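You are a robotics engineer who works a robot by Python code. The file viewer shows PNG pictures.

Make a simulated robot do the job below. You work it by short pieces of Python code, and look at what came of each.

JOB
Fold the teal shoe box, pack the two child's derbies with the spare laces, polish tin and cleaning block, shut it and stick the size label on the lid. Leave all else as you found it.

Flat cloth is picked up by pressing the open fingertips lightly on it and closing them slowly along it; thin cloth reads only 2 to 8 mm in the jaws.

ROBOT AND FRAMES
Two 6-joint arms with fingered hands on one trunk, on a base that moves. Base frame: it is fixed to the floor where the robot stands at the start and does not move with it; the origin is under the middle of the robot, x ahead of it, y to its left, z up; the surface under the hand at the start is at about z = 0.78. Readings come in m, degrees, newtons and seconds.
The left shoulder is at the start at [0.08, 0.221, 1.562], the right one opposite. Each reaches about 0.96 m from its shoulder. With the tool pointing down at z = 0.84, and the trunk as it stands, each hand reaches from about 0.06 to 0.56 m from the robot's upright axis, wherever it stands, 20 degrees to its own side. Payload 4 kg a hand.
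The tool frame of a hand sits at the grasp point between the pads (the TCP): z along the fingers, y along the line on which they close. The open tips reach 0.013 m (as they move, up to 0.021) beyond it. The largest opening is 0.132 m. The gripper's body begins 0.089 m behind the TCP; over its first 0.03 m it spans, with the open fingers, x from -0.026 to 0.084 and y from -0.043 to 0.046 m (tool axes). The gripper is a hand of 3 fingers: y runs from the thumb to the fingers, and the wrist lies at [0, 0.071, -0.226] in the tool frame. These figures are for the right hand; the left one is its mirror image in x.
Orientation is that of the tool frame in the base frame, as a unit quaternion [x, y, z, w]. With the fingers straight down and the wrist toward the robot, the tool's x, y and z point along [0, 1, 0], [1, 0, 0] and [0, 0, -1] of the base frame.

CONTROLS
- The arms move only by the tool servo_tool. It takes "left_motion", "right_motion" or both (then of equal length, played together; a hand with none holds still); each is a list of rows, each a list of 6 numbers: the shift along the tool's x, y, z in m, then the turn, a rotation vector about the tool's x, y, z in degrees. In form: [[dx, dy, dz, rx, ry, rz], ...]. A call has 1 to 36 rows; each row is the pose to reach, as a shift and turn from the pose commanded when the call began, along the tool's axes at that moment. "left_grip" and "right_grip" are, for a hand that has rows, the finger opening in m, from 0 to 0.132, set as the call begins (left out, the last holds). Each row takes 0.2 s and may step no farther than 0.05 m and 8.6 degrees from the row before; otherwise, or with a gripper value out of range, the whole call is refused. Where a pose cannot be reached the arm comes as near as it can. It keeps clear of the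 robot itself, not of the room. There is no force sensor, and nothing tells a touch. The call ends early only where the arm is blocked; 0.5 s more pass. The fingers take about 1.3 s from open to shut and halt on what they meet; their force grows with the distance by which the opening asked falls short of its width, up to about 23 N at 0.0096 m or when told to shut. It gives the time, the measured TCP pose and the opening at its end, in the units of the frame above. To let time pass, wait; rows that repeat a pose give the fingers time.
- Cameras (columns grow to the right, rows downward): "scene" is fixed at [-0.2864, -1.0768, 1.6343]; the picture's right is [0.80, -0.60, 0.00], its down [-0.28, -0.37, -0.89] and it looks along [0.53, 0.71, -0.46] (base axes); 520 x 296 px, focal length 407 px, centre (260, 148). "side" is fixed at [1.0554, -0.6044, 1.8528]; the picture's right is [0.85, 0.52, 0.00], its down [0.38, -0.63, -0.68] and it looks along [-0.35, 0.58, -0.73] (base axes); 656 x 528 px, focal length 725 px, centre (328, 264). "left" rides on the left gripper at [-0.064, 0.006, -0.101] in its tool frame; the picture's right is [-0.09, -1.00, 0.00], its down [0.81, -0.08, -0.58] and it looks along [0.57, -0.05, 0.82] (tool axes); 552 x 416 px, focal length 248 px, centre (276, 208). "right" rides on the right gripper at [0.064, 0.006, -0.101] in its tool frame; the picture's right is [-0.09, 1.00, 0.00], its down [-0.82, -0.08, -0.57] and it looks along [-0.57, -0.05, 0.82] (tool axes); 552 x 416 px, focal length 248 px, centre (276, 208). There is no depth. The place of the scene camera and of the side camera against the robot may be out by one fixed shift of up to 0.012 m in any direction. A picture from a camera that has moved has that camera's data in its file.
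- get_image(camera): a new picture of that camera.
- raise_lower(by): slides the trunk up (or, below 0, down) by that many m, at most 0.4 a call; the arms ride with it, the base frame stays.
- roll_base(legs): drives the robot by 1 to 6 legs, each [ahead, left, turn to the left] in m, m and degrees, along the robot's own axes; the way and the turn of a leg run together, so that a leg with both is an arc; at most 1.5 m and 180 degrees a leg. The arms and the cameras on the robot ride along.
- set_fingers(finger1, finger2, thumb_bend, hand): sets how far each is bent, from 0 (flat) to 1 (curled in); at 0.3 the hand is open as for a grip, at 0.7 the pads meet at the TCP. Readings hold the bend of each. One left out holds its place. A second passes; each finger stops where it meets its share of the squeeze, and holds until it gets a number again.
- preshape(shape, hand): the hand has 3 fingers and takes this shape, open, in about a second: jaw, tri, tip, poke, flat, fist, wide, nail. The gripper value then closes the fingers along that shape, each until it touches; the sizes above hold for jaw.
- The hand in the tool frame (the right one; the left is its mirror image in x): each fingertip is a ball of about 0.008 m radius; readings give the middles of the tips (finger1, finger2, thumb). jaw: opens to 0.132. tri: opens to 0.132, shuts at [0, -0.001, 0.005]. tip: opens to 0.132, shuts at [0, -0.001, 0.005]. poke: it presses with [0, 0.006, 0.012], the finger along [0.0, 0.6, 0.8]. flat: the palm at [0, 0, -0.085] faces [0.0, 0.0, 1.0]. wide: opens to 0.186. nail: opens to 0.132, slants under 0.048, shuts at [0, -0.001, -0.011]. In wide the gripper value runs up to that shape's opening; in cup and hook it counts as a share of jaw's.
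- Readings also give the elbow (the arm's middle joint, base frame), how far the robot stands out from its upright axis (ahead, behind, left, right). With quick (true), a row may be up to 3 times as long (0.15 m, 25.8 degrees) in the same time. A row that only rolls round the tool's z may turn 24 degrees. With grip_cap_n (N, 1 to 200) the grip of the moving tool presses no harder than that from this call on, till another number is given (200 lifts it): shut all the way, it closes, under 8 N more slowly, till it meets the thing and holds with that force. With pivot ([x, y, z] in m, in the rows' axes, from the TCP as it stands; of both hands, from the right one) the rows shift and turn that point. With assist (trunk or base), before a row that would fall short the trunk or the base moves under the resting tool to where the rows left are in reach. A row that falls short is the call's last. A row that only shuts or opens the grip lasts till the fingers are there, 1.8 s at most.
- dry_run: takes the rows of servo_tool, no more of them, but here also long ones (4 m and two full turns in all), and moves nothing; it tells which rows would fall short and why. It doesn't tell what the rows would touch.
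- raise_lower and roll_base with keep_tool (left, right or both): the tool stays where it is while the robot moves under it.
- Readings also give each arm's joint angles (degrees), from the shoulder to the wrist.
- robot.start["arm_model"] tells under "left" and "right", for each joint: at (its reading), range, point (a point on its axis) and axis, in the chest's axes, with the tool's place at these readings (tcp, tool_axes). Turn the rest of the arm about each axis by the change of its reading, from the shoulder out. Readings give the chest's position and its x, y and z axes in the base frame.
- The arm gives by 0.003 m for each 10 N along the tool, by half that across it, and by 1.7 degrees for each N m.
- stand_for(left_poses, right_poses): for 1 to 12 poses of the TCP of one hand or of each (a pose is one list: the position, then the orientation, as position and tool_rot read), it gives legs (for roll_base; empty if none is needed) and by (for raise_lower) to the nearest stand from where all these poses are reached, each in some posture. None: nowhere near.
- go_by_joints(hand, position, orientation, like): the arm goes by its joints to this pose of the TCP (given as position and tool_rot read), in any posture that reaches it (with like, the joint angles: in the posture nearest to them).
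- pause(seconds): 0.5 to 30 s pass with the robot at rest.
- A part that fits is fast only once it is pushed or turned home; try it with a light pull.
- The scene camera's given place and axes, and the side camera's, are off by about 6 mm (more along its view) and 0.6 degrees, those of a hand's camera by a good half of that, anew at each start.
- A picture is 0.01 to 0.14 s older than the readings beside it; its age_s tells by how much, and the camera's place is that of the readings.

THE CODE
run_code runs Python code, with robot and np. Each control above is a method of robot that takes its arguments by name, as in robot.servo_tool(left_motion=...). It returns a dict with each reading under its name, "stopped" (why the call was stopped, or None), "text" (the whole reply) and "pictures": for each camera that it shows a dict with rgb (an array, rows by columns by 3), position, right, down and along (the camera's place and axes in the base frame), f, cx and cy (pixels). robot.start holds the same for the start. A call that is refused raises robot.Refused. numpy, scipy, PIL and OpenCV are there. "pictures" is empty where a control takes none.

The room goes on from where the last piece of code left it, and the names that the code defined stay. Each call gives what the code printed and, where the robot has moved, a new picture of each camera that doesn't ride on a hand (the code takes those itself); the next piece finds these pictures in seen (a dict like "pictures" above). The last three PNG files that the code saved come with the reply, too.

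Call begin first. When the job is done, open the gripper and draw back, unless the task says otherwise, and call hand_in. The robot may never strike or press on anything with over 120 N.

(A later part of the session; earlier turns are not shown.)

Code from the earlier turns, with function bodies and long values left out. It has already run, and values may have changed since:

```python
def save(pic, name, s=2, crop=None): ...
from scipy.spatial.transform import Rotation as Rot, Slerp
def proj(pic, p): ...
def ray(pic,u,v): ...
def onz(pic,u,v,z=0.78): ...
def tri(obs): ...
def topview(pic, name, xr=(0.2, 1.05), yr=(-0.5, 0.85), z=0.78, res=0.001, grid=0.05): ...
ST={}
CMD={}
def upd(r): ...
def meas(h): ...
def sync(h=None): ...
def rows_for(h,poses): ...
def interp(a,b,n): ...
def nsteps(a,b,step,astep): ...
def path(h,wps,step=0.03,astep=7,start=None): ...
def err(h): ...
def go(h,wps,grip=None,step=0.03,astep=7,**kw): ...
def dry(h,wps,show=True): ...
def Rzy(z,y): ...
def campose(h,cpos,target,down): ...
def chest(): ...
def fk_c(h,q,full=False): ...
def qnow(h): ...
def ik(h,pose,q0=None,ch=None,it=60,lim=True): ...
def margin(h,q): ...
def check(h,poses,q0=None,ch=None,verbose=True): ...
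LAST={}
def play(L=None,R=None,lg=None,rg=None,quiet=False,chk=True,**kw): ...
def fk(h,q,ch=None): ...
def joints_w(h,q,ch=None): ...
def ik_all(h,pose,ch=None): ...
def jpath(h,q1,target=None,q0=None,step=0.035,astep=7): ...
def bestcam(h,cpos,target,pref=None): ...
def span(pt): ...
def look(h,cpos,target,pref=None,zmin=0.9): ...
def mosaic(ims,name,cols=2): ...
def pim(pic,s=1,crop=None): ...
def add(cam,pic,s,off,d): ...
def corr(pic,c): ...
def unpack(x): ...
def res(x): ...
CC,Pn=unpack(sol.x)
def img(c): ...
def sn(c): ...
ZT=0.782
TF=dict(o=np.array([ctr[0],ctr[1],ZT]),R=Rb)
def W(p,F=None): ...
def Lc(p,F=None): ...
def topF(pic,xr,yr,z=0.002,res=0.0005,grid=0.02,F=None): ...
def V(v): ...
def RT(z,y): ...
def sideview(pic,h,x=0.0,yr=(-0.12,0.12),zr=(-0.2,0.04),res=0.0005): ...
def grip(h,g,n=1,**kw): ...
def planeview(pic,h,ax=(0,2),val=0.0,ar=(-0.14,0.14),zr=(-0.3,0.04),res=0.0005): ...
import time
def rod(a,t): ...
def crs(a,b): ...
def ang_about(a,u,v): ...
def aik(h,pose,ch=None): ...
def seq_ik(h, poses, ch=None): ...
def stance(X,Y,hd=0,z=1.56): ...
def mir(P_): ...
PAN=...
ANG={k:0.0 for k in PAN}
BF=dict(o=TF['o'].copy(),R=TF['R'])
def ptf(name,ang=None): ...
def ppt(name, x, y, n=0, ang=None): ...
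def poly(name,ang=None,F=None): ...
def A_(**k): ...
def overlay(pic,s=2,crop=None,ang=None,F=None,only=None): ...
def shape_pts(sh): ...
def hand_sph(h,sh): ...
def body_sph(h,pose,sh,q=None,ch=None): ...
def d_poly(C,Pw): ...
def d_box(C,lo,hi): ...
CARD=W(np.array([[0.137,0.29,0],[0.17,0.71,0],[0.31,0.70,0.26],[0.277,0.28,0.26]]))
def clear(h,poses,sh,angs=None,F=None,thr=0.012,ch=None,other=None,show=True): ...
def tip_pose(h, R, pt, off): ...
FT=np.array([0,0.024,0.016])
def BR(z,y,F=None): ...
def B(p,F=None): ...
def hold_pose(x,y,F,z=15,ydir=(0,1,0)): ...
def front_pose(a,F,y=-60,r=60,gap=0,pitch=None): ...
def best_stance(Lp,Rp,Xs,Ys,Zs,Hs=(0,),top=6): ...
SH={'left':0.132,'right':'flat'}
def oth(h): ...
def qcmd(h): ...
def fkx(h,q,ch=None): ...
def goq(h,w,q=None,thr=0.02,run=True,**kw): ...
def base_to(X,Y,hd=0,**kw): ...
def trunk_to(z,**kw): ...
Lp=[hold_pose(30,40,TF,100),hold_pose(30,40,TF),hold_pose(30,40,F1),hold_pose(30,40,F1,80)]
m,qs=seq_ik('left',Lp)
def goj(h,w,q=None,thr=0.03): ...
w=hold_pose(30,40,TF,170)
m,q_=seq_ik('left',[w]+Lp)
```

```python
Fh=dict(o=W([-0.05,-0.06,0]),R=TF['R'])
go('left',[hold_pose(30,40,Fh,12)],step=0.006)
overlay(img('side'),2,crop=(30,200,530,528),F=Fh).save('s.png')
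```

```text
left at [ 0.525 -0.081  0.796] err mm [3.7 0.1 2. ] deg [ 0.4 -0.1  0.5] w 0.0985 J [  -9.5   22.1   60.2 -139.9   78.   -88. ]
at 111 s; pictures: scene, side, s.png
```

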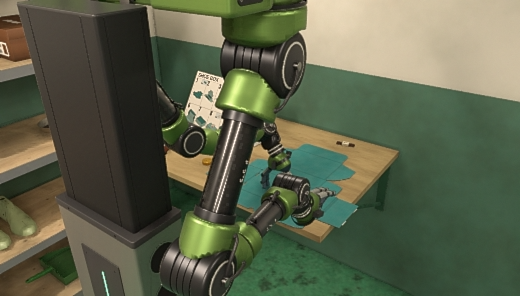

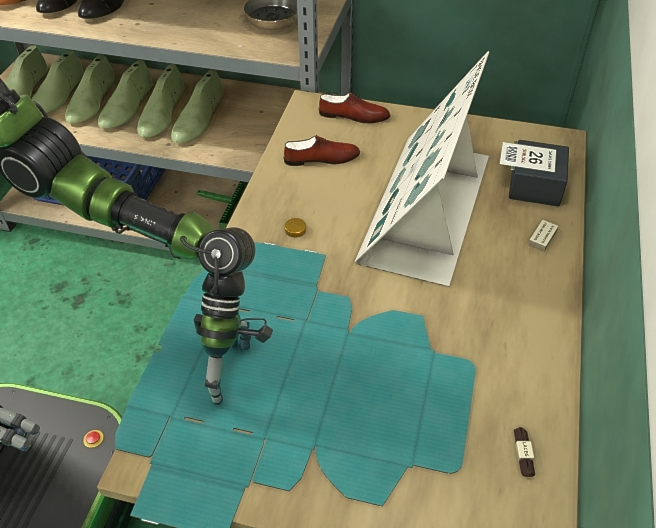

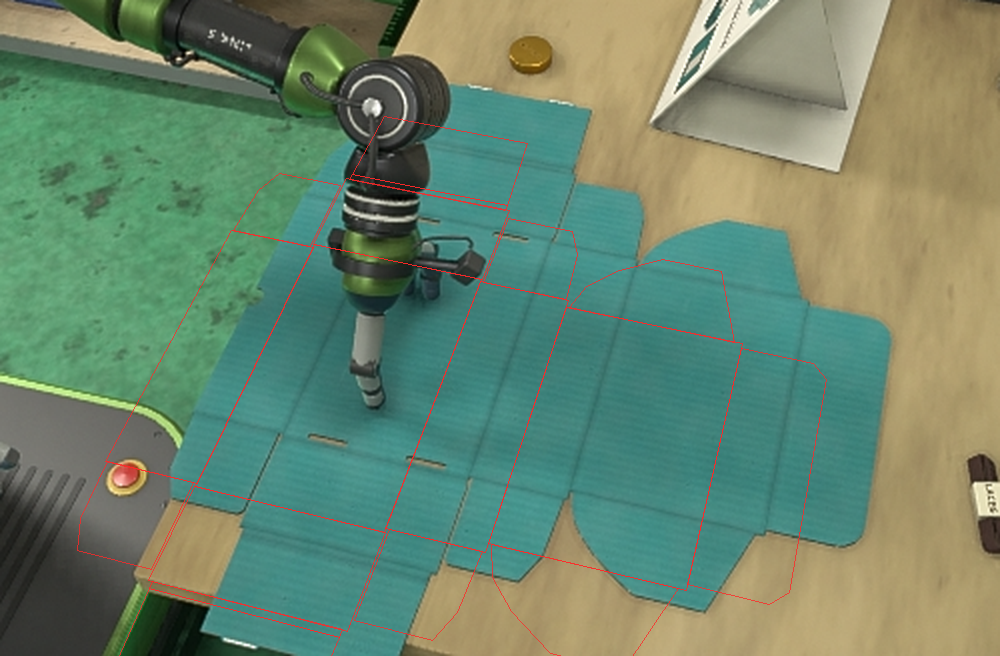

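```python
def tips(h,F=None):
    p,R=meas(h); return Lc(p+R.apply(ST[h+'_fingertips']),F or BF)*1000
for z in (11,10,9,8):
    go('left',[hold_pose(30,40,Fh,z)],quiet=True)
    print(z,np.round(err('left')[0]*1000,1),np.round(err('left')[1],1),tips('left')[:,2].round(1),ST['left_width'],ST['chest position'],qnow('left'))
save(img('left'),'l.png',2)
```

```text
11 [ 3.8 -0.4  2.8] [ 0.4 -0.1  0.3] [9.4 8.1 9.6] 0.0988 [-0.0114, -0.3203, 1.4396] [  -9.5   22.1   60.1 -140.    78.   -88. ]
10 [ 3.9 -0.4  3.7] [ 0.4 -0.1  0.3] [9.3 8.  9.5] 0.0988 [-0.0119, -0.3204, 1.4396] [  -9.6   22.2   60.  -140.    77.8  -87.9]
9 [ 3.8 -0.1  4.7] [ 0.7 -0.   0.3] [9.6 8.3 9.1] 0.0995 [-0.0113, -0.3217, 1.4396] [  -9.5   22.3   59.8 -140.2   77.8  -87.9]
8 [ 3.9 -0.2  6.1] [ 0.4 -0.1  0.5] [9.7 8.4 8.3] 0.1025 [-0.0126, -0.3218, 1.4392] [  -9.5   22.4   59.7 -139.9   77.8  -88.1]
at 114 s; pictures: scene, side, l.png
```

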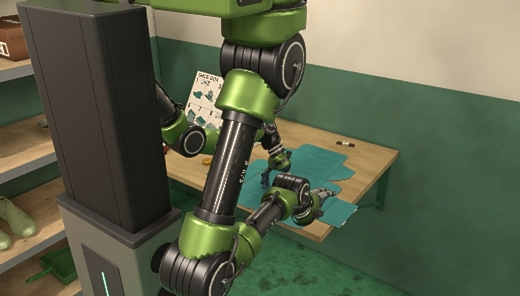

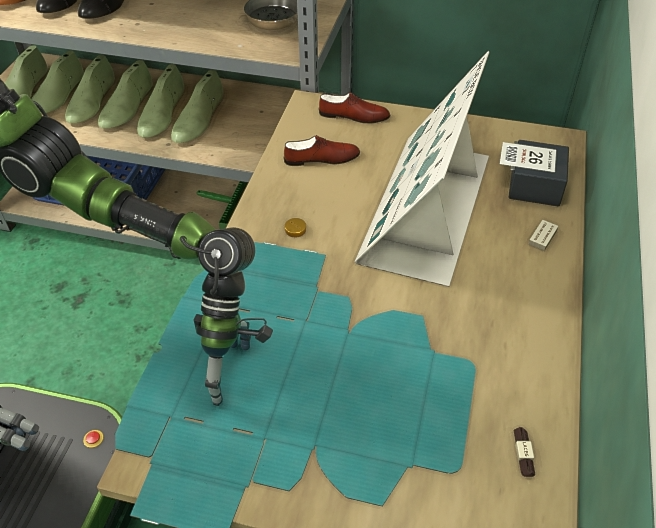

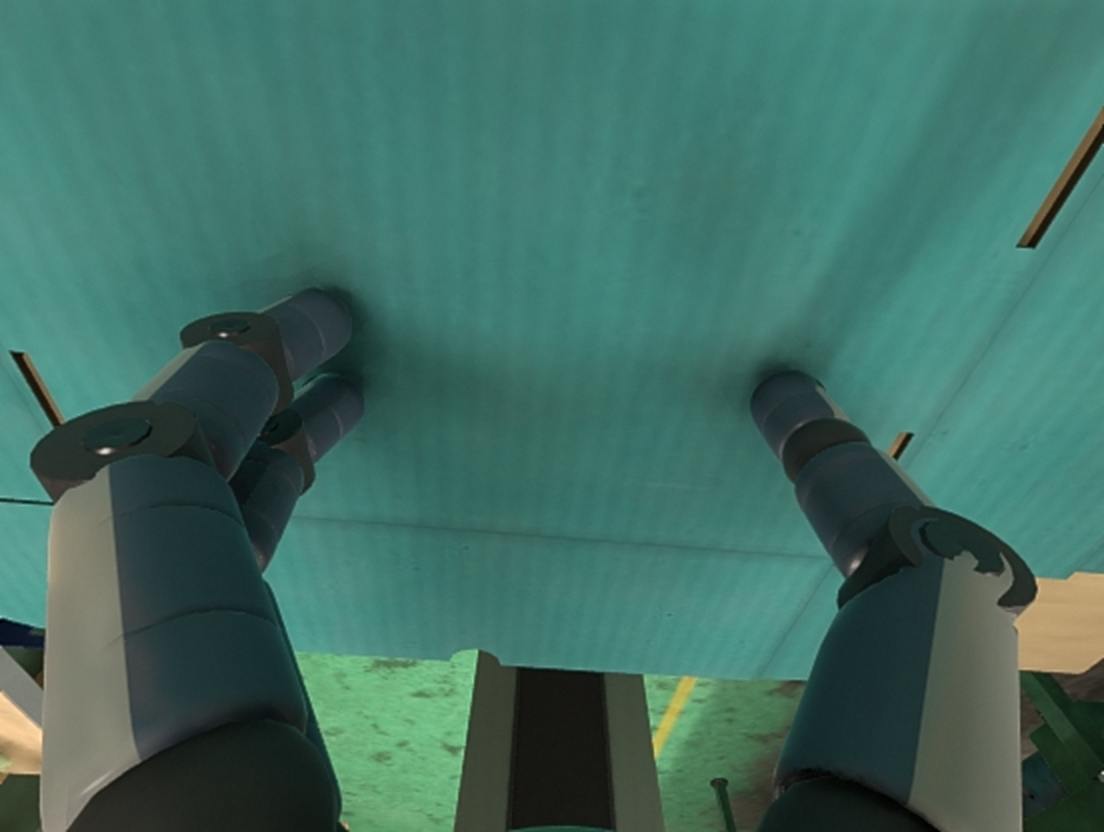

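```python
go('left',[hold_pose(30,40,Fh,30)])
upd(robot.preshape(shape='wide',hand='left')); grip('left',0.155); SH['left']=0.155
go('left',[hold_pose(30,20,TF,25)]); print(ST['left_fingertips'],tips('left'))
def descend(h,tipz,F=None):
    dz=(tips(h,F)[:,2].mean()-tipz)/1000
    go(h,[(CMD[h][0]-[0,0,dz],None)],step=0.005); print(tips(h,F).round(1))
descend('left',7.5)
go('left',[(CMD['left'][0]+V([-0.02,-0.024,0]),None)],step=0.005); print(tips('left').round(1))
overlay(img('side'),2,crop=(30,200,530,528),F=TF).save('s.png')
```

```text
left at [ 0.5232 -0.0788  0.8122] err mm [1.9 2.3 0.2] deg [ 0.1 -0.1  0.5] w 0.0989 J [  -9.2   21.1   64.5 -140.1   80.6  -86. ]
left at [ 0.559  -0.0271  0.8081] err mm [1.7 1.1 1.1] deg [ 0.  -0.1  0.5] w 0.1528 J [  -4.3   30.9   48.3 -139.2   78.9  -94.1]
[[-0.0123, 0.0848, -0.001], [0.0122, 0.0849, -0.0003], [0.0, -0.0873, -0.0029]] [[ 43.5385 105.4362  27.0985]
 [ 19.0399 105.3429  26.35  ]
 [ 32.5911 -66.7548  29.0266]]
left at [ 0.5591 -0.0266  0.7882] err mm [1.8 1.6 1.2] deg [ 0.1 -0.1  0.5] w 0.1529 J [  -4.4   32.9   41.2 -138.6   75.   -97.4]
[[ 43.8 105.9   7.4]
 [ 20.  105.6   8.2]
 [ 32.8 -66.3   9. ]]
left at [ 0.5481 -0.0549  0.7887] err mm [2.9 2.1 1.7] deg [ 0.1 -0.1  0.5] w 0.1561 J [  -7.1   28.4   48.9 -139.    75.6  -93.1]
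[[ 25.1  80.2   7.6]
 [  0.7  79.2   7.2]
 [ 14.2 -85.7   7.7]]
at 123 s; pictures: scene, side, s.png
```

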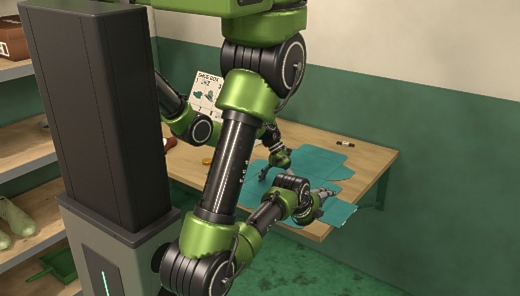

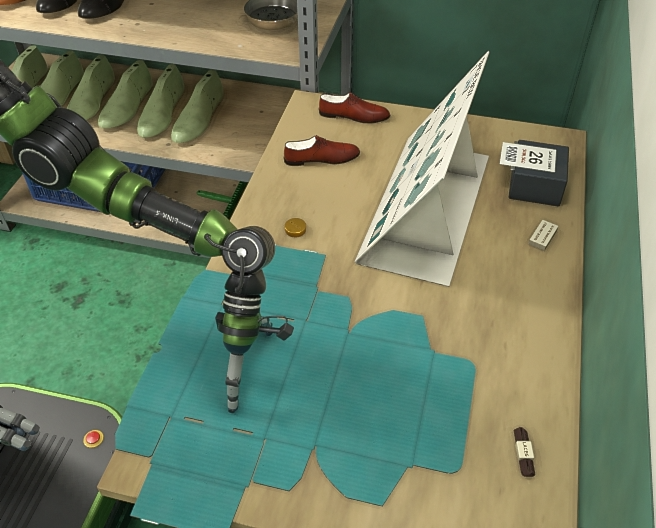

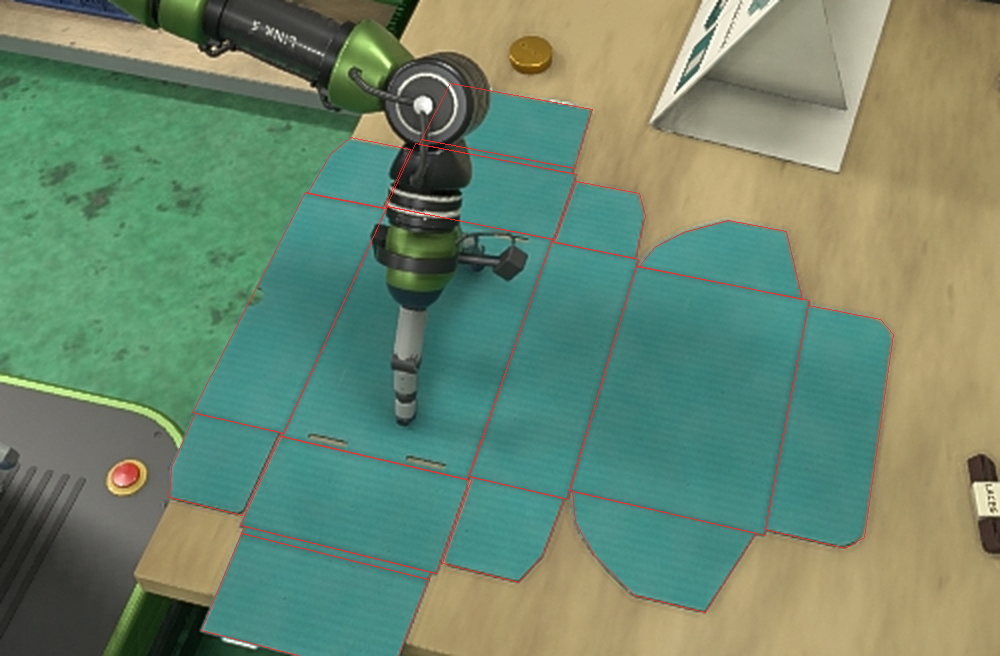

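```python
for i in range(3):
    go('left',[(CMD['left'][0]-[0,0,0.001],None)]); print(tips('left').round(1)[:,2])
go('left',[(CMD['left'][0]+V([-0.02,-0.024,0]),None)],step=0.005); print(tips('left').round(1))
overlay(img('side'),2,crop=(30,200,530,528),F=TF).save('s.png')
```

```text
left at [ 0.5487 -0.0557  0.7891] err mm [3.5 1.3 3.1] deg [ 0.2 -0.1  0.5] w 0.156 J [  -7.2   28.4   48.7 -139.    75.5  -93.2]
[8.4 7.8 9.1]
left at [ 0.5491 -0.0557  0.7889] err mm [3.9 1.3 3.9] deg [ 0.2 -0.1  0.5] w 0.1511 J [  -7.2   28.7   48.3 -138.9   75.4  -93.3]
[8.2 7.6 8.5]
left at [ 0.5484 -0.057   0.7887] err mm [ 3.2 -0.   4.7] deg [ 0.  -0.2  0.5] w 0.1535 J [  -7.1   28.7   48.1 -138.7   75.2  -93.5]
[8.4 9.3 8.7]
left at [ 0.5375 -0.0823  0.7883] err mm [4.3 3.5 4.3] deg [-0.  -0.5  0.3] w 0.1542 J [  -9.7   25.    54.1 -138.9   75.2  -90.1]
[[   6.7   58.7    7.8]
 [ -17.6   59.2    8.6]
 [  -4.3 -110.1    7.5]]
at 127 s; pictures: scene, side, s.png
```

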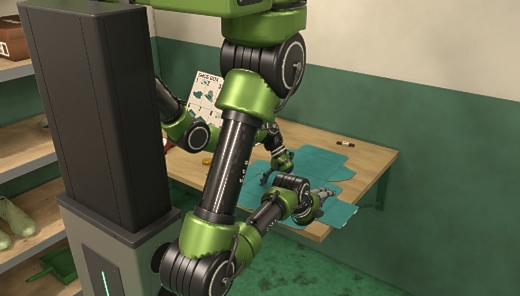

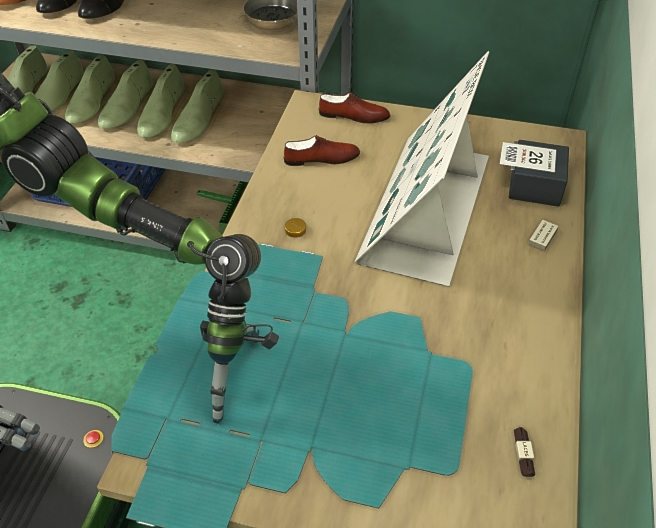

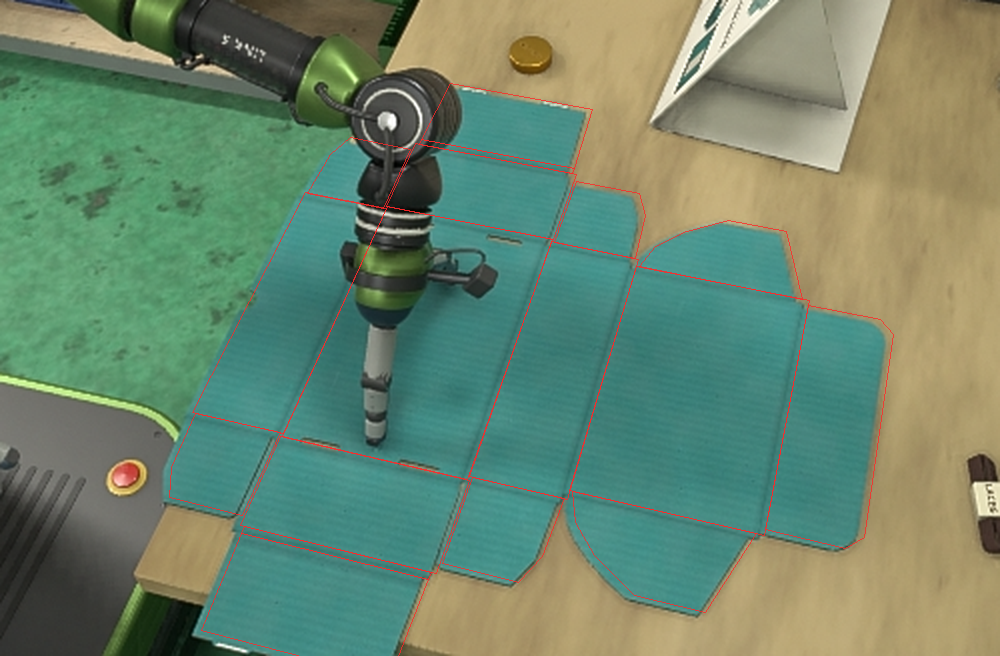

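```python
from scipy.ndimage import gaussian_filter, map_coordinates
from scipy.optimize import minimize
def grads(pic,sg=0.8):
    key='g%.1f'%sg
    if key not in pic:
        a=np.asarray(pic['rgb']).astype(float)
        pic[key]=(np.stack([gaussian_filter(a[...,c],sg,order=(0,1)) for c in range(3)])*sg, np.stack([gaussian_filter(a[...,c],sg,order=(1,0)) for c in range(3)])*sg)
    return pic[key]
def edge_samples(names,ds=6):
    E={}
    for n in names:
        Pq=np.array(PAN[n][3],float); pts=[];tn=[]
        for i in range(len(Pq)):
            a,b=Pq[i],Pq[(i+1)%len(Pq)]; L=np.linalg.norm(b-a)
            if L<8: continue
            for u in (np.arange(int(L/ds))+0.5)/int(L/ds): pts.append(a+(b-a)*u); tn.append((b-a)/L)
        E[n]=(np.c_[np.array(pts)/1000,np.full(len(pts),0.001)],np.c_[np.array(tn),np.zeros(len(pts))])
    return E
def world_samples(E,ang,F):
    Pw=[];Tw=[];Rm=F['R'].as_matrix()
    for n,(p,t) in E.items():
        R_,tt=ptf(n,ang); Pw.append((p@R_.T+tt)@Rm.T+F['o']); Tw.append(t@R_.T@Rm.T)
    return np.concatenate(Pw),np.concatenate(Tw)
def visible(pic,Pw,ang,F,hands=True):
    o=pic['position']; d=Pw-o; L=np.linalg.norm(d,axis=1); d=d/L[:,None]; vis=(d@pic['along'])>0.3
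    for n in PAN:
        Q=poly(n,ang,F); nn=crs(Q[1]-Q[0],Q[2]-Q[1]); nn/=np.linalg.norm(nn); den=d@nn
        t=((Q[0]-o)@nn)/np.where(np.abs(den)<1e-6,1e-6,den); X=o+d*t[:,None]; ins=(t>0)&(t<L-0.008)
        for i in range(len(Q)): ins&=((X-Q[i])@crs(nn,Q[(i+1)%len(Q)]-Q[i]))>0
        vis&=~ins
    for C,r in pic.get('occ',[]):
        t=(C-o)@d.T; dist2=((C-o)**2).sum(1)[:,None]-t*t
        vis&=~((t>0.01)&(t<L[None])&(dist2<(r[:,None]*1.15)**2)).any(0)
    uv=proj(pic,Pw); H_,W_=np.asarray(pic['rgb']).shape[:2]
    return vis&(uv[:,0]>2)&(uv[:,1]>2)&(uv[:,0]<W_-2)&(uv[:,1]<H_-2)
def escore(pic,Pw,Tw,sg=0.8):
    uv=proj(pic,Pw); t=proj(pic,Pw+Tw*0.002)-uv; t/=np.linalg.norm(t,axis=1)[:,None]+1e-9
    gx,gy=grads(pic,sg); c=[uv[:,1]-0.5,uv[:,0]-0.5]; s=0
    for k in range(3): s=s+(map_coordinates(gx[k],c,order=1,mode='nearest')*t[:,1]-map_coordinates(gy[k],c,order=1,mode='nearest')*t[:,0])**2
    return np.sqrt(np.sqrt(s))
def img(c):
    r=robot.get_image(camera=c); upd(r); pc=corr(r['pictures'][c],CC[c]); occ=[]
    for h in ('left','right'):
        C,rr,L_=body_sph(h,meas(h),SH[h],q=qnow(h))
        k=np.array([('tip' in l or l in('f1','f2','th')) or h!=c for l in L_]); occ.append((C[k],rr[k]))
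    pc['occ']=occ; return pc
def mkF(x,y,a): return dict(o=W([x,y,0]),R=TF['R']*Rot.from_euler('z',a,degrees=True))
def Fpar(F=None):
    F=F or BF; p=Lc(F['o']); return np.array([p[0],p[1],np.degrees((TF['R'].inv()*F['R']).as_rotvec()[2])])
def fit(pics,names=(),pose=True,panels=None,sgs=(3.0,1.5,0.8),commit=True):
    global BF
    E=edge_samples(panels or [n for n in PAN if not n.startswith('sp')]); f0=Fpar()
    x=np.r_[f0*[1000,1000,2] if pose else [],[ANG[n] for n in names]]
    def un(x): return (mkF(*(x[:3]/[1000,1000,2])) if pose else BF), dict(ANG,**dict(zip(names,x[3 if pose else 0:])))
    for sg in sgs:
        F,a=un(x); Pw,Tw=world_samples(E,a,F); vs=[visible(p,Pw,a,F) for p in pics]
        def cost(x):
            F,a=un(x); Pw,Tw=world_samples(E,a,F); return -sum(escore(p,Pw[v],Tw[v],sg).sum() for p,v in zip(pics,vs))
        x=minimize(cost,x,method='Nelder-Mead',options=dict(initial_simplex=np.r_[[x],x+np.eye(len(x))*sg*1.5],xatol=0.1,fatol=0.1,maxfev=250+100*len(x))).x
    F,a=un(x); print('pose',Fpar(F)*[1000,1000,1],{n:round(a[n],1) for n in names})
    if commit: BF=F; ANG.update(a)
def scan(pics,name,lo,hi,panels=None,step=1.0,commit=True):
    E=edge_samples(panels or [name]); A=np.arange(lo,hi+.1,step); sc=[]
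    for v in A:
        a=A_(**{name:v}); Pw,Tw=world_samples(E,a,BF); s=0;n=0
        for p in pics:
            m=visible(p,Pw,a,BF); s+=escore(p,Pw[m],Tw[m]).sum(); n+=m.sum()
        sc.append(s/(n+10))
    sc=np.array(sc); pk=[i for i in range(len(A)) if sc[i]==sc[max(0,i-3):i+4].max()]; pk.sort(key=lambda i:-sc[i])
    print(name,[(float(A[i]),round(float(sc[i]),2)) for i in pk[:4]])
    if commit: ANG[name]=float(A[pk[0]])
t=time.time(); ps=img('side'); fit([ps]); print(time.time()-t)
def ztest(pts=((-30,-100),)): pass
print(Lc(meas('right')[0]))
```

```text
pose [-3.4588 -6.9237  0.0561] {}
1.5422685146331787
[-0.2035 -0.3015  0.1797]
at 127 s; pictures: none, as the robot has not moved
```

```python
def lift(h,dz,**kw): return go(h,[(CMD[h][0]+[0,0,dz],None)],**kw)
lift('left',0.018)
go('left',[hold_pose(35,20,BF,20)]); descend('left',5.5)
def fw(a,**k): return front_pose(a,BF,y=-70,r=np.interp(a,[18,35],[77.5,62]),**k)
As=[-10,-5,0,5,10,15,20,25,30,35,40,45,50,55,60]
Rp=[fw(a) for a in As]; pre=(Rp[0][0]+V([-0.05,0,0]),Rp[0][1])
m,qs=seq_ik('right',[pre]+Rp); print(m,qs[0],qs[-1],qnow('right'))
clear('right',Rp,'flat',[A_(front=max(a,0)) for a in As],other=(CMD['left'],SH['left']))
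pre2=(pre[0]+V([-0.02,0,0.1]),pre[1])
pt=path('right',[pre2,pre]); check('right',pt); clear('right',pt,'flat',other=(CMD['left'],SH['left']))
```

```text
left at [ 0.5348 -0.0826  0.8042] err mm [1.6 3.2 2.2] deg [ 0.1 -0.2  0.5] w 0.1563 J [  -9.9   23.8   58.7 -139.7   77.8  -87.5]
left at [ 0.5639 -0.0318  0.8028] err mm [3.1 2.5 0.8] deg [ 0.1 -0.2  0.4] w 0.1556 J [  -5.1   32.3   44.8 -138.9   76.8  -94.8]
left at [ 0.5639 -0.0326  0.7873] err mm [3.1 1.7 2.6] deg [ 0.2 -0.3  0.4] w 0.1557 J [  -5.1   34.    39.  -138.3   73.7  -97.6]
[[ 49.9 105.4   7.2]
 [ 26.5 106.7   7.1]
 [ 38.9 -65.8   7.4]]
35.08471179627141 [-71.9153  -6.3268  59.7103 -56.7044 -53.6115 107.9182] [-52.8901  -9.7333  84.9897 -33.0444 -57.4573  67.0404] [ -4.8 -41.  132.1  -3.3 -59.6   6.3]
right near: front-f2 -3@2, front-f1 -3@2, front-f1tip -0@5, front-f2tip -0@5, front-thtip 3@2, table-f2tip 4@0, table-f1tip 4@0
right bad [] qmin [-76. -41.  60. -57. -68.  21.] qmax [-17.  -6. 129. -12. -54. 108.] end [-72.  -6.  60. -57. -54. 108.]
right near:
at 131 s; pictures: scene, side
```

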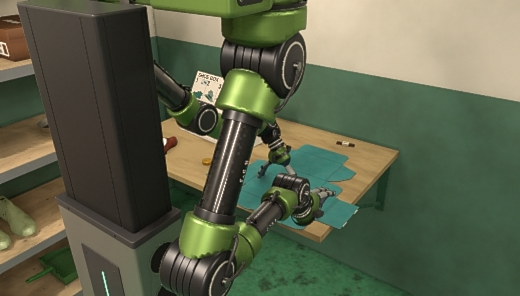

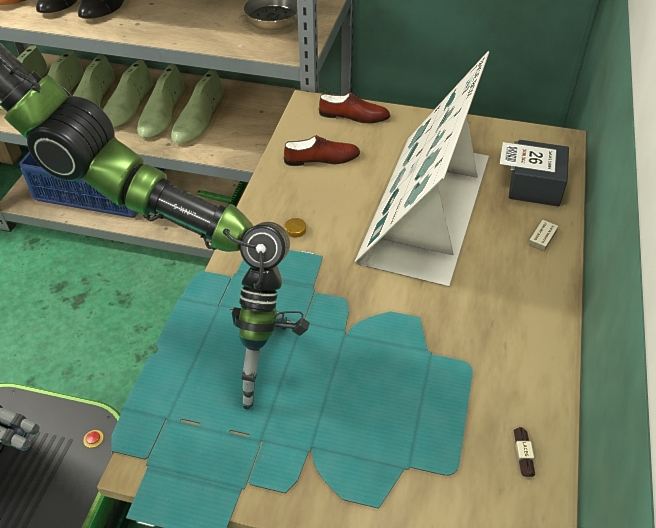

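```python
r=dry('right',[pre2,pre]+Rp[::2])
if 'every row' in r['text']:
    go('right',[pre2,pre]); sync('right'); print(tips('right'))
    go('right',[Rp[0]],step=0.01); print(tips('right'))
    save(img('right'),'r.png',2)
```

```text
every row is in reach
right fingertips at the last pose, as now bent (base frame): [[0.436, -0.154, 0.833], [0.443, -0.177, 0.832], [0.425, -0.17, 0.835]]
right at [ 0.3404 -0.1956  0.7366] err mm [ 0.4  0.8 -1.1] deg [-0.2 -0.  -0.2] w 0.0 J [-72.4  -6.4  59.5 -57.  -54.  108.7]
[[-204.8073  -57.0342  -21.7417]
 [-204.808   -81.139   -23.1771]
 [-219.2651  -68.9918  -21.3424]]
right at [ 0.3862 -0.1821  0.738 ] err mm [-1.6 -0.4  0.3] deg [ 0.2 -0.2  0.3] w 0.0 J [-62.2  -4.1  57.2 -60.1 -46.5 103.3]
[[-157.2598  -57.5505  -20.2139]
 [-157.0416  -81.647   -21.7666]
 [-171.6125  -69.6373  -19.9269]]
at 136 s; pictures: scene, side, r.png
```

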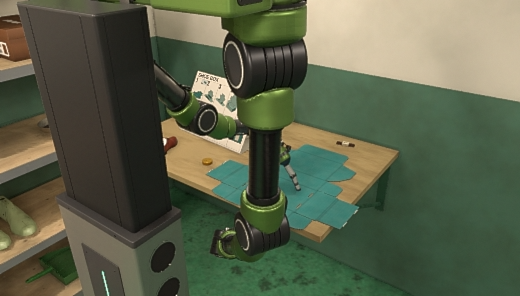

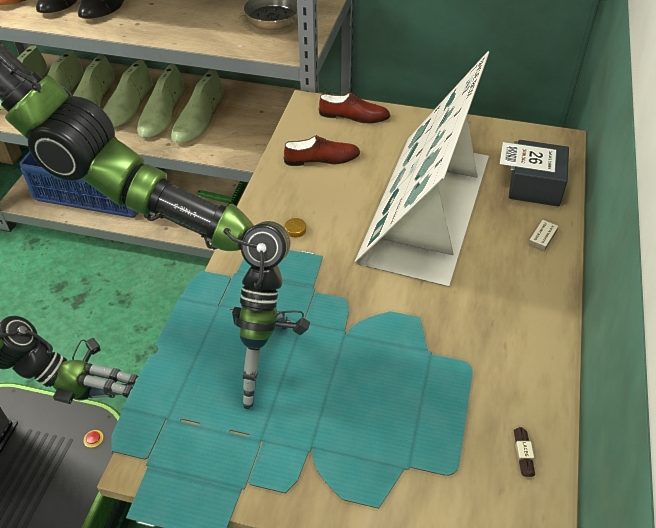

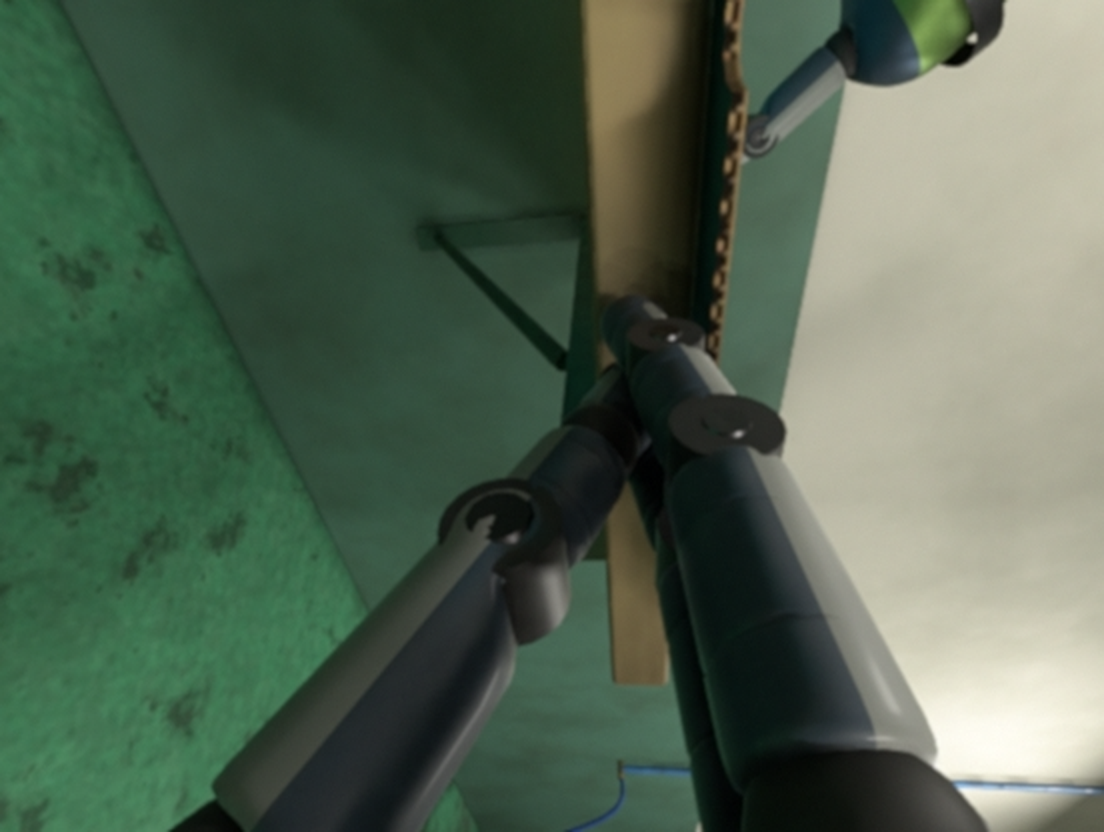

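```python
play(R=path('right',Rp[1:],step=0.01)); print(err('left'))
p1=img('side'); l1=img('left'); scan([p1,l1],'front',0,130,['front','efL','efR'])
a1=overlay(p1,2.5,crop=(60,220,380,528))
go('right',[fw(45),fw(35),(fw(30)[0]+V([-0.03,0,0]),None)],step=0.01); upd(robot.pause(seconds=1.5))
p2=img('side'); l2=img('left'); scan([p2,l2],'front',0,130,['front','efL','efR'])
mosaic([a1,overlay(p2,2.5,crop=(60,220,380,528))],'s.png'); mosaic([pim(l1,1.5),overlay(l2,1.5)],'l.png')
```

```text
right at [ 0.4156 -0.175   0.8121] err mm [-2.6 -2.7 -0.8] deg [0.  0.1 0.5] w 0.0 J [-53.2 -10.6  85.7 -33.  -57.1  66.9]
(array([0.0072, 0.003 , 0.0102]), array([ 0.6176, -0.2548,  0.7351]))
front [(108.0, 1.76), (59.0, 1.19), (73.0, 1.16), (29.0, 1.15)]
right at [ 0.3684 -0.1878  0.7883] err mm [-0.6 -0.4  1.1] deg [0.2 0.2 0.6] w 0.0 J [-63.7 -12.6  80.5 -42.7 -56.3  84.7]
front [(6.0, 2.43), (110.0, 2.23), (48.0, 1.92), (24.0, 1.75)]
at 143 s; pictures: scene, side, s.png, l.png
```

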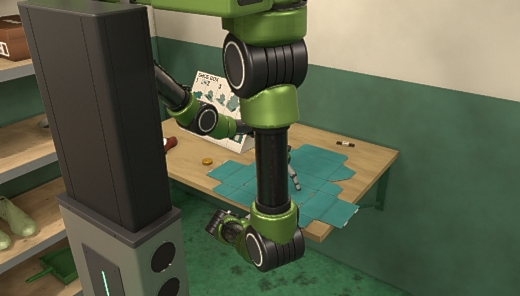

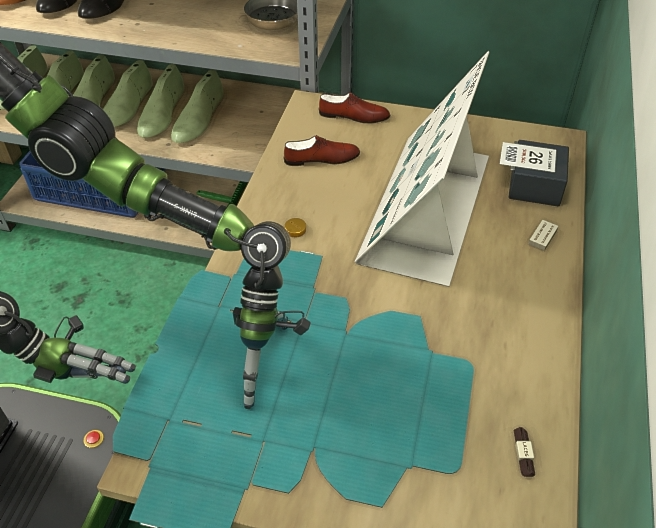

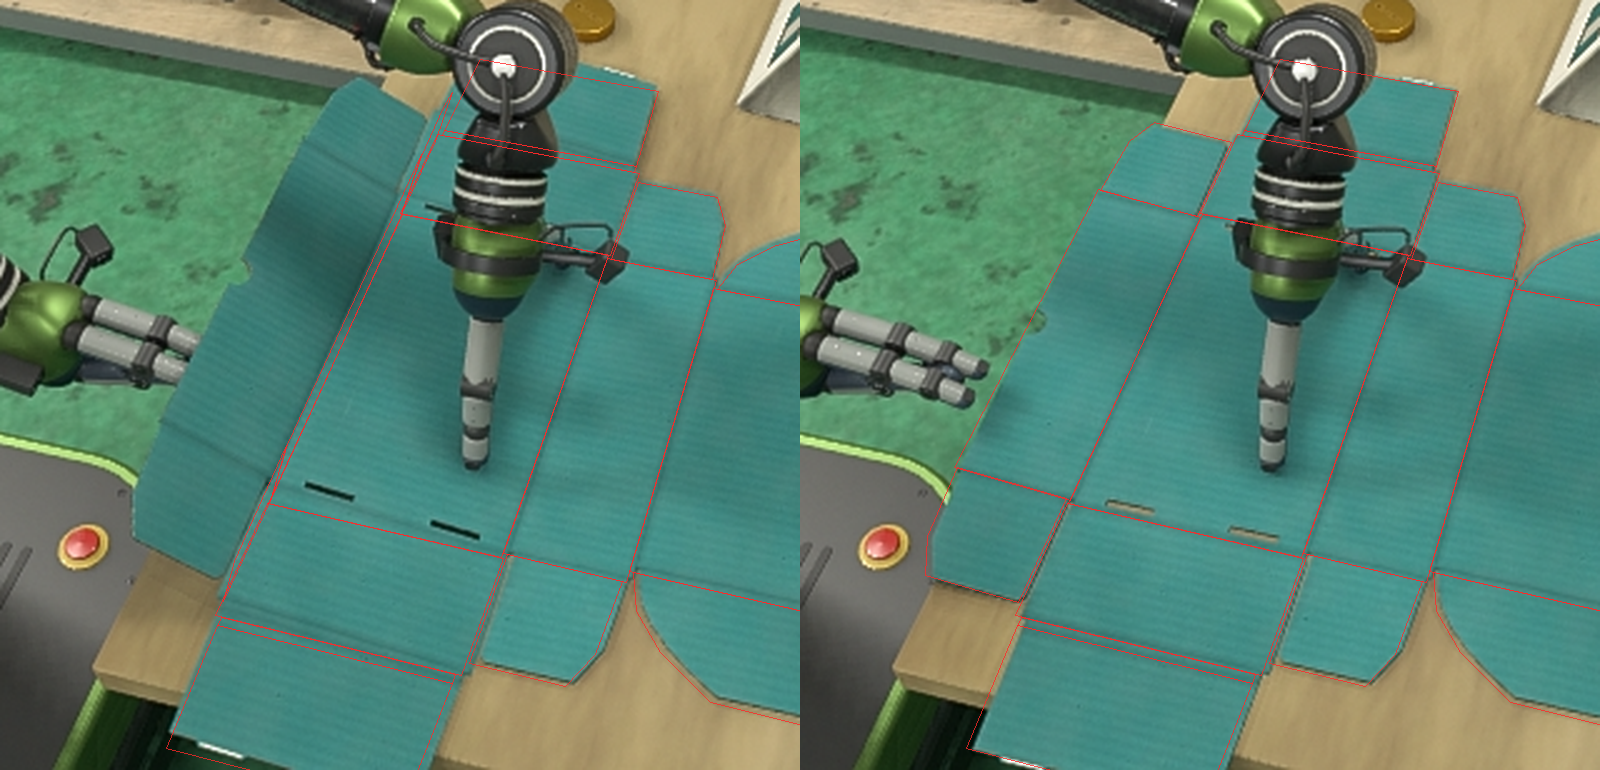

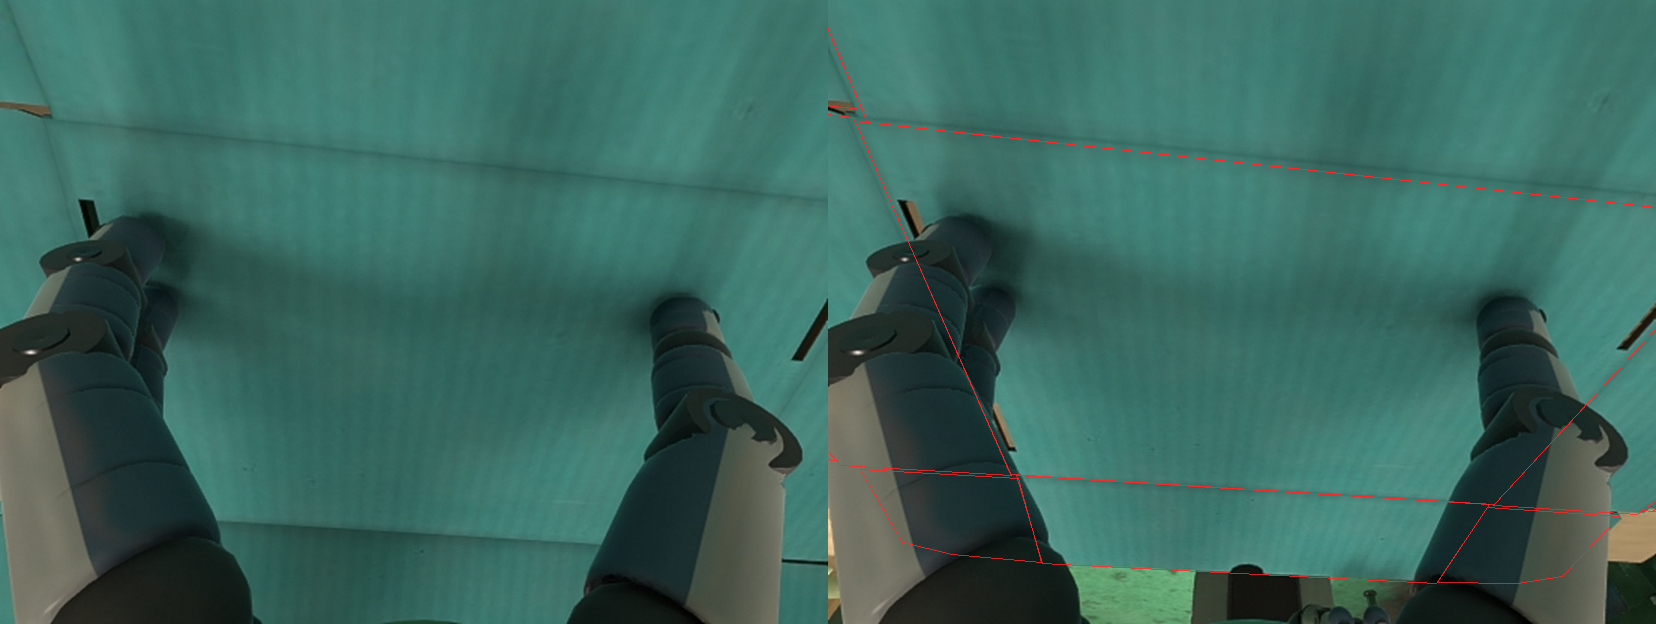

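```python
ANG['front']=6.0
fit([p2],['front'])
lift('left',0.02,quiet=True)
go('left',[hold_pose(0,25,BF,20)],quiet=True); descend('left',3.0)
def fw(a,y=-85,**k): return front_pose(a,BF,y=y,r=np.interp(a,[18,35],[77.5,68]),**k)
st=fw(-5)
go('right',[(CMD['right'][0]+V([-0.02,0,0]),None),(st[0]+V([-0.04,0,0]),st[1]),st],step=0.02)
play(R=path('right',[fw(a) for a in range(0,51,5)],step=0.01)); print('L',err('left')); p0=img('side')
play(R=path('right',[fw(a) for a in range(55,101,5)],step=0.01)); print('L',err('left')); p1=img('side')
play(R=path('right',[fw(a) for a in range(95,34,-10)]+[(fw(35)[0]+V([-0.03,0,0]),None)],step=0.015)); upd(robot.pause(seconds=1))
p2=img('side'); scan([p2],'front',0,95,['front','efL','efR'])
cr=(60,220,380,528)
mosaic([overlay(p0,2,cr,A_(front=50)),overlay(p1,2,cr,A_(front=100)),overlay(p2,2,cr)],'s.png',3)
```

```text
pose [-0.9124 -7.2046  0.6381] {'front': np.float64(9.8)}
left at [ 0.532  -0.039   0.7872] err mm [3.8 0.4 5.5] deg [ 0.2 -0.1  0.2] w 0.1567 J [  -5.    25.7   52.7 -139.2   77.5  -93.6]
[[ 15.3 110.5   8.3]
 [ -7.9 111.9   7.3]
 [  4.2 -62.6   9.2]]
right at [ 0.3936 -0.1993  0.7439] err mm [-0.8 -1.8 -0.4] deg [0.1 0.  0.1] w 0.0 J [-59.7  -7.5  62.3 -58.8 -45.3  99.2]
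right at [ 0.4141 -0.1944  0.8085] err mm [-1.6 -3.7 -0.8] deg [-0.1 -0.2  0.3] w 0.0 J [-52.8 -13.4  86.3 -35.8 -54.2  68.8]
L (array([0.0059, 0.0021, 0.0051]), array([ 0.2794, -0.3046,  0.6238]))
right at [ 0.4599 -0.1773  0.8394] err mm [-1.8 -1.2 -0.4] deg [0.1 0.  0.3] w 0.0 J [-39.4  -6.7  96.1 -11.4 -75.4  40.3]
L (array([0.0056, 0.0022, 0.0049]), array([ 0.297 , -0.4179,  0.5106]))
right at [ 0.3776 -0.2032  0.7949] err mm [-0.6 -0.9  1.2] deg [0.3 0.1 0. ] w 0.0 J [-60.8 -14.9  83.4 -42.2 -54.7  81.6]
front [(62.0, 2.43), (36.0, 1.46), (0.0, 1.46), (11.0, 1.44)]
at 159 s; pictures: scene, side, s.png
```

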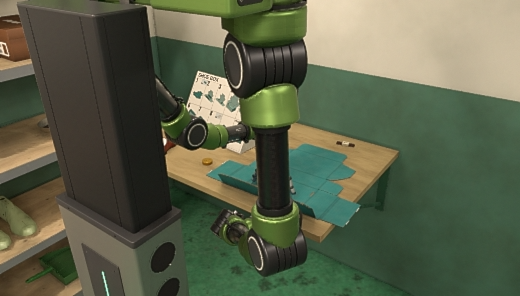

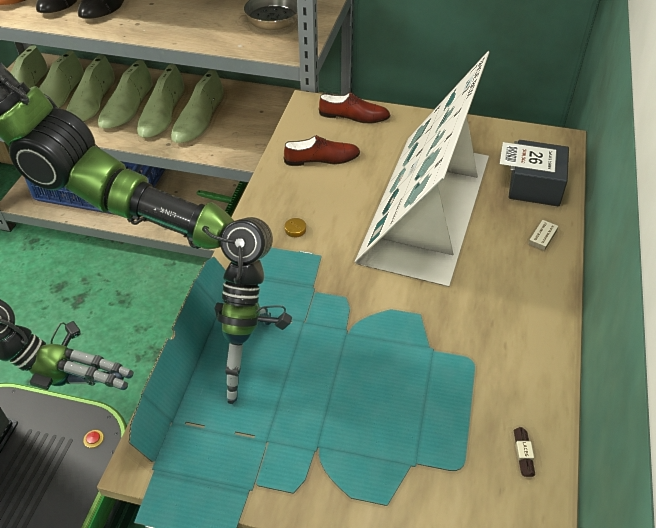

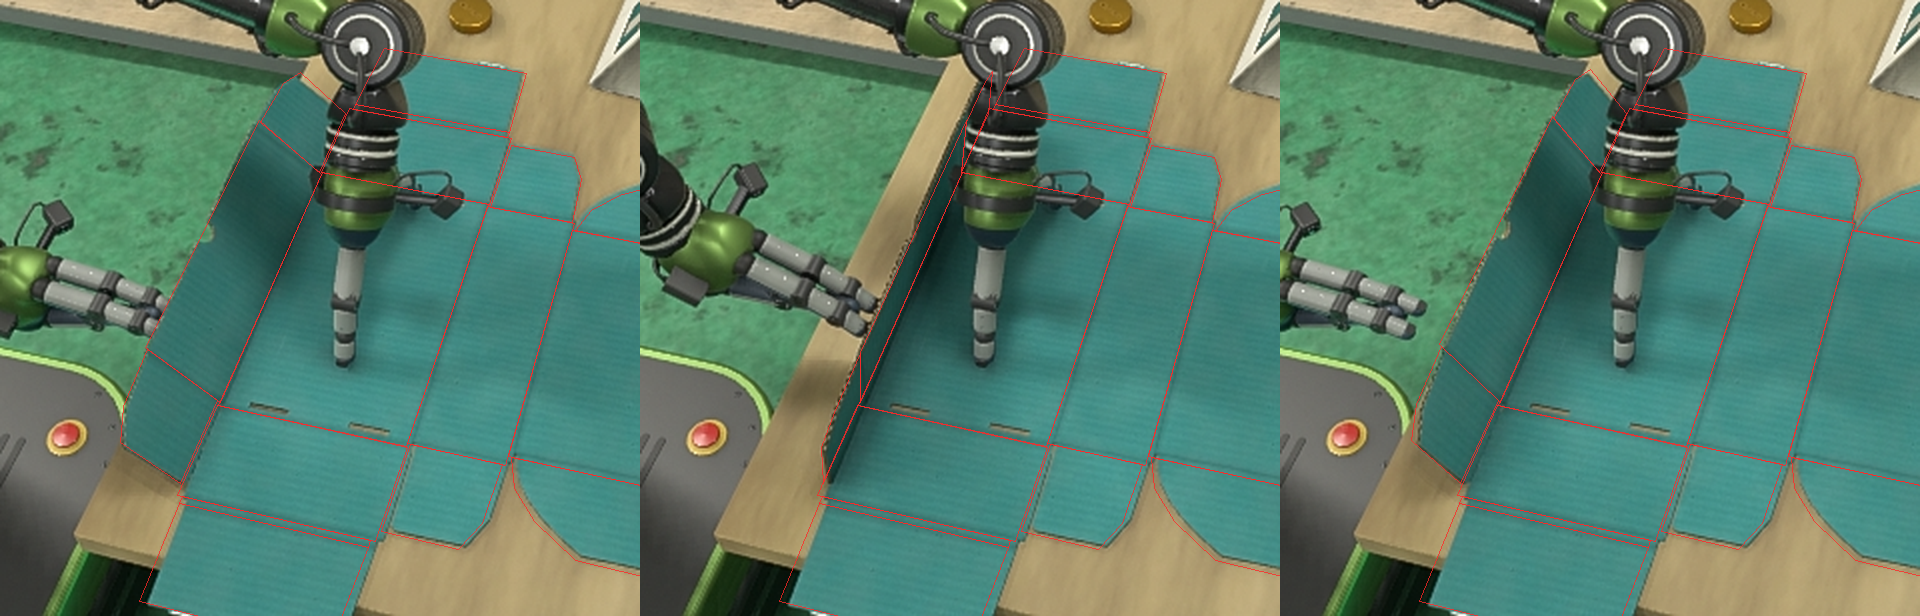

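```python
fit([p2],['front'])
def dirR(yaw,pitch,roll=0,F=None):
    # tool z: heading yaw (0 = +X, 90 = +Y), pitched down; roll 0 = fingers on top
    cy,sy,cp,sp=np.cos(np.radians(yaw)),np.sin(np.radians(yaw)),np.cos(np.radians(pitch)),np.sin(np.radians(pitch))
    return BR([cp*cy,cp*sy,-sp],[sp*cy,sp*sy,cp],F)*Rot.from_euler('z',roll,degrees=True)
def minclear(h,w,sh,polys,skip=('tip',),obst=True):
    S_,L_=hand_sph(h,sh); C=w[0]+w[1].apply(S_[:,:3]); r=S_[:,3]
    d=np.min([d_poly(C,Q) for Q in polys],0)-r
    low=C[:,2]-ZT-r; low=np.where(np.array([l in('palm','cam','wrist') for l in L_]),low,9)
    return min(d.min(),low.min())
for fr in (61,88):
    polys=[poly(n,A_(back=b,front=fr)) for b in (100,115,130) for n in ('back','lid','tuck','wL','ebL')]+[poly(n,A_(front=fr)) for n in ('front','efL')]+[CARD]
    out=[]
    for x in (-40,-20,0):
      for y in (60,110):
        for yaw in (-100,-90,-75,-60,-45,-20,0):
          for pitch in (30,40,50):
            for roll in (-40,-20,0,20,40):
                w=tip_pose('left',dirR(yaw,pitch,roll),B([x,y,10+12*abs(np.sin(np.radians(roll)))*0.7]),FT)
                out.append((round(minclear('left',w,'flat',polys)*1000,1),x,y,yaw,pitch,roll))
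    out.sort(reverse=True); print(fr,[tuple(map(float,o)) for o in out[:8]])
```

```text
pose [ 2.5497 -8.3423  1.7606] {'front': np.float64(61.0)}
61 [(24.0, -20.0, 110.0, -90.0, 30.0, -40.0), (23.7, -40.0, 110.0, -100.0, 30.0, -40.0), (23.0, 0.0, 110.0, -75.0, 30.0, -40.0), (18.1, -20.0, 110.0, -90.0, 30.0, 20.0), (17.5, -40.0, 110.0, -100.0, 30.0, 20.0), (16.5, -40.0, 110.0, -100.0, 30.0, -20.0), (14.7, -40.0, 110.0, -90.0, 30.0, 20.0), (14.6, -40.0, 110.0, -90.0, 30.0, -40.0)]
88 [(17.5, -40.0, 110.0, -100.0, 30.0, 20.0), (17.1, -40.0, 110.0, -100.0, 30.0, -40.0), (16.6, -40.0, 110.0, -90.0, 30.0, 20.0), (14.6, -20.0, 110.0, -90.0, 30.0, 20.0), (13.9, -20.0, 110.0, -100.0, 30.0, -40.0), (13.3, -40.0, 110.0, -90.0, 30.0, 0.0), (13.3, -40.0, 110.0, -100.0, 30.0, 0.0), (12.9, -20.0, 110.0, -90.0, 30.0, -40.0)]
at 159 s; pictures: none, as the robot has not moved
```

```python
As=list(range(50,127,4)); Rp=[fw(a,y=-75) for a in As]
clear('right',Rp,'flat',[A_(front=max(a,61)) for a in As],other=(CMD['left'],SH['left']))
clear('left',[CMD['left']],SH['left'],A_(front=126))
play(R=path('right',[(Rp[0][0]+V([-0.015,0,0]),Rp[0][1])]+Rp,step=0.012)); print('L',err('left')); print(tips('right'))
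p1=img('side')
play(R=path('right',[fw(a,y=-75) for a in range(120,69,-10)]+[(fw(70,y=-75)[0]+V([-0.03,0,0.01]),None)],step=0.015)); upd(robot.pause(seconds=1))
p2=img('side'); scan([p2],'front',60,100,['front','efL','efR']); fit([p2],['front'])
mosaic([overlay(p1,2.5,cr,A_(front=126)),overlay(p2,2.5,cr)],'s.png',2)
```

```text
right near: front-f2tip -0@8, front-f1tip -0@16, front-f2 4@3, front-f1 4@3, front-thtip 10@3
left near: base-thtip -9@0, table-f1tip -9@0, table-f2tip -9@0, base-f1tip -8@0, base-f2tip -8@0, table-thtip -7@0, base-f1 -3@0, base-f2 -3@0, table-f1 -1@0, table-f2 -1@0, base-th 0@0, table-th 2@0, front-f2 7@0, outL-f2tip 9@0, outL-f1tip 10@0
right at [ 0.4896 -0.1609  0.8385] err mm [-1.2 -1.8  1.4] deg [0.4 0.1 0.5] w 0.0 J [-33.3   2.1  90.7  -3.4 -86.6  31.6]
L (array([0.0049, 0.001 , 0.005 ]), array([ 0.2968, -0.4175,  0.3794]))
[[-51.5271 -64.2201  63.1719]
 [-51.5302 -88.4081  61.2909]
 [-61.6083 -75.9971  74.4396]]
right at [ 0.4045 -0.1893  0.8374] err mm [-1.4 -2.3  1.1] deg [0.  0.1 0.3] w 0.0 J [-52.  -14.8  96.3 -26.2 -63.4  58.7]
front [(81.0, 3.46), (66.0, 2.6), (100.0, 1.93)]
pose [ 2.7054 -8.4014  1.8398] {'front': np.float64(80.8)}
at 168 s; pictures: scene, side, s.png
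```

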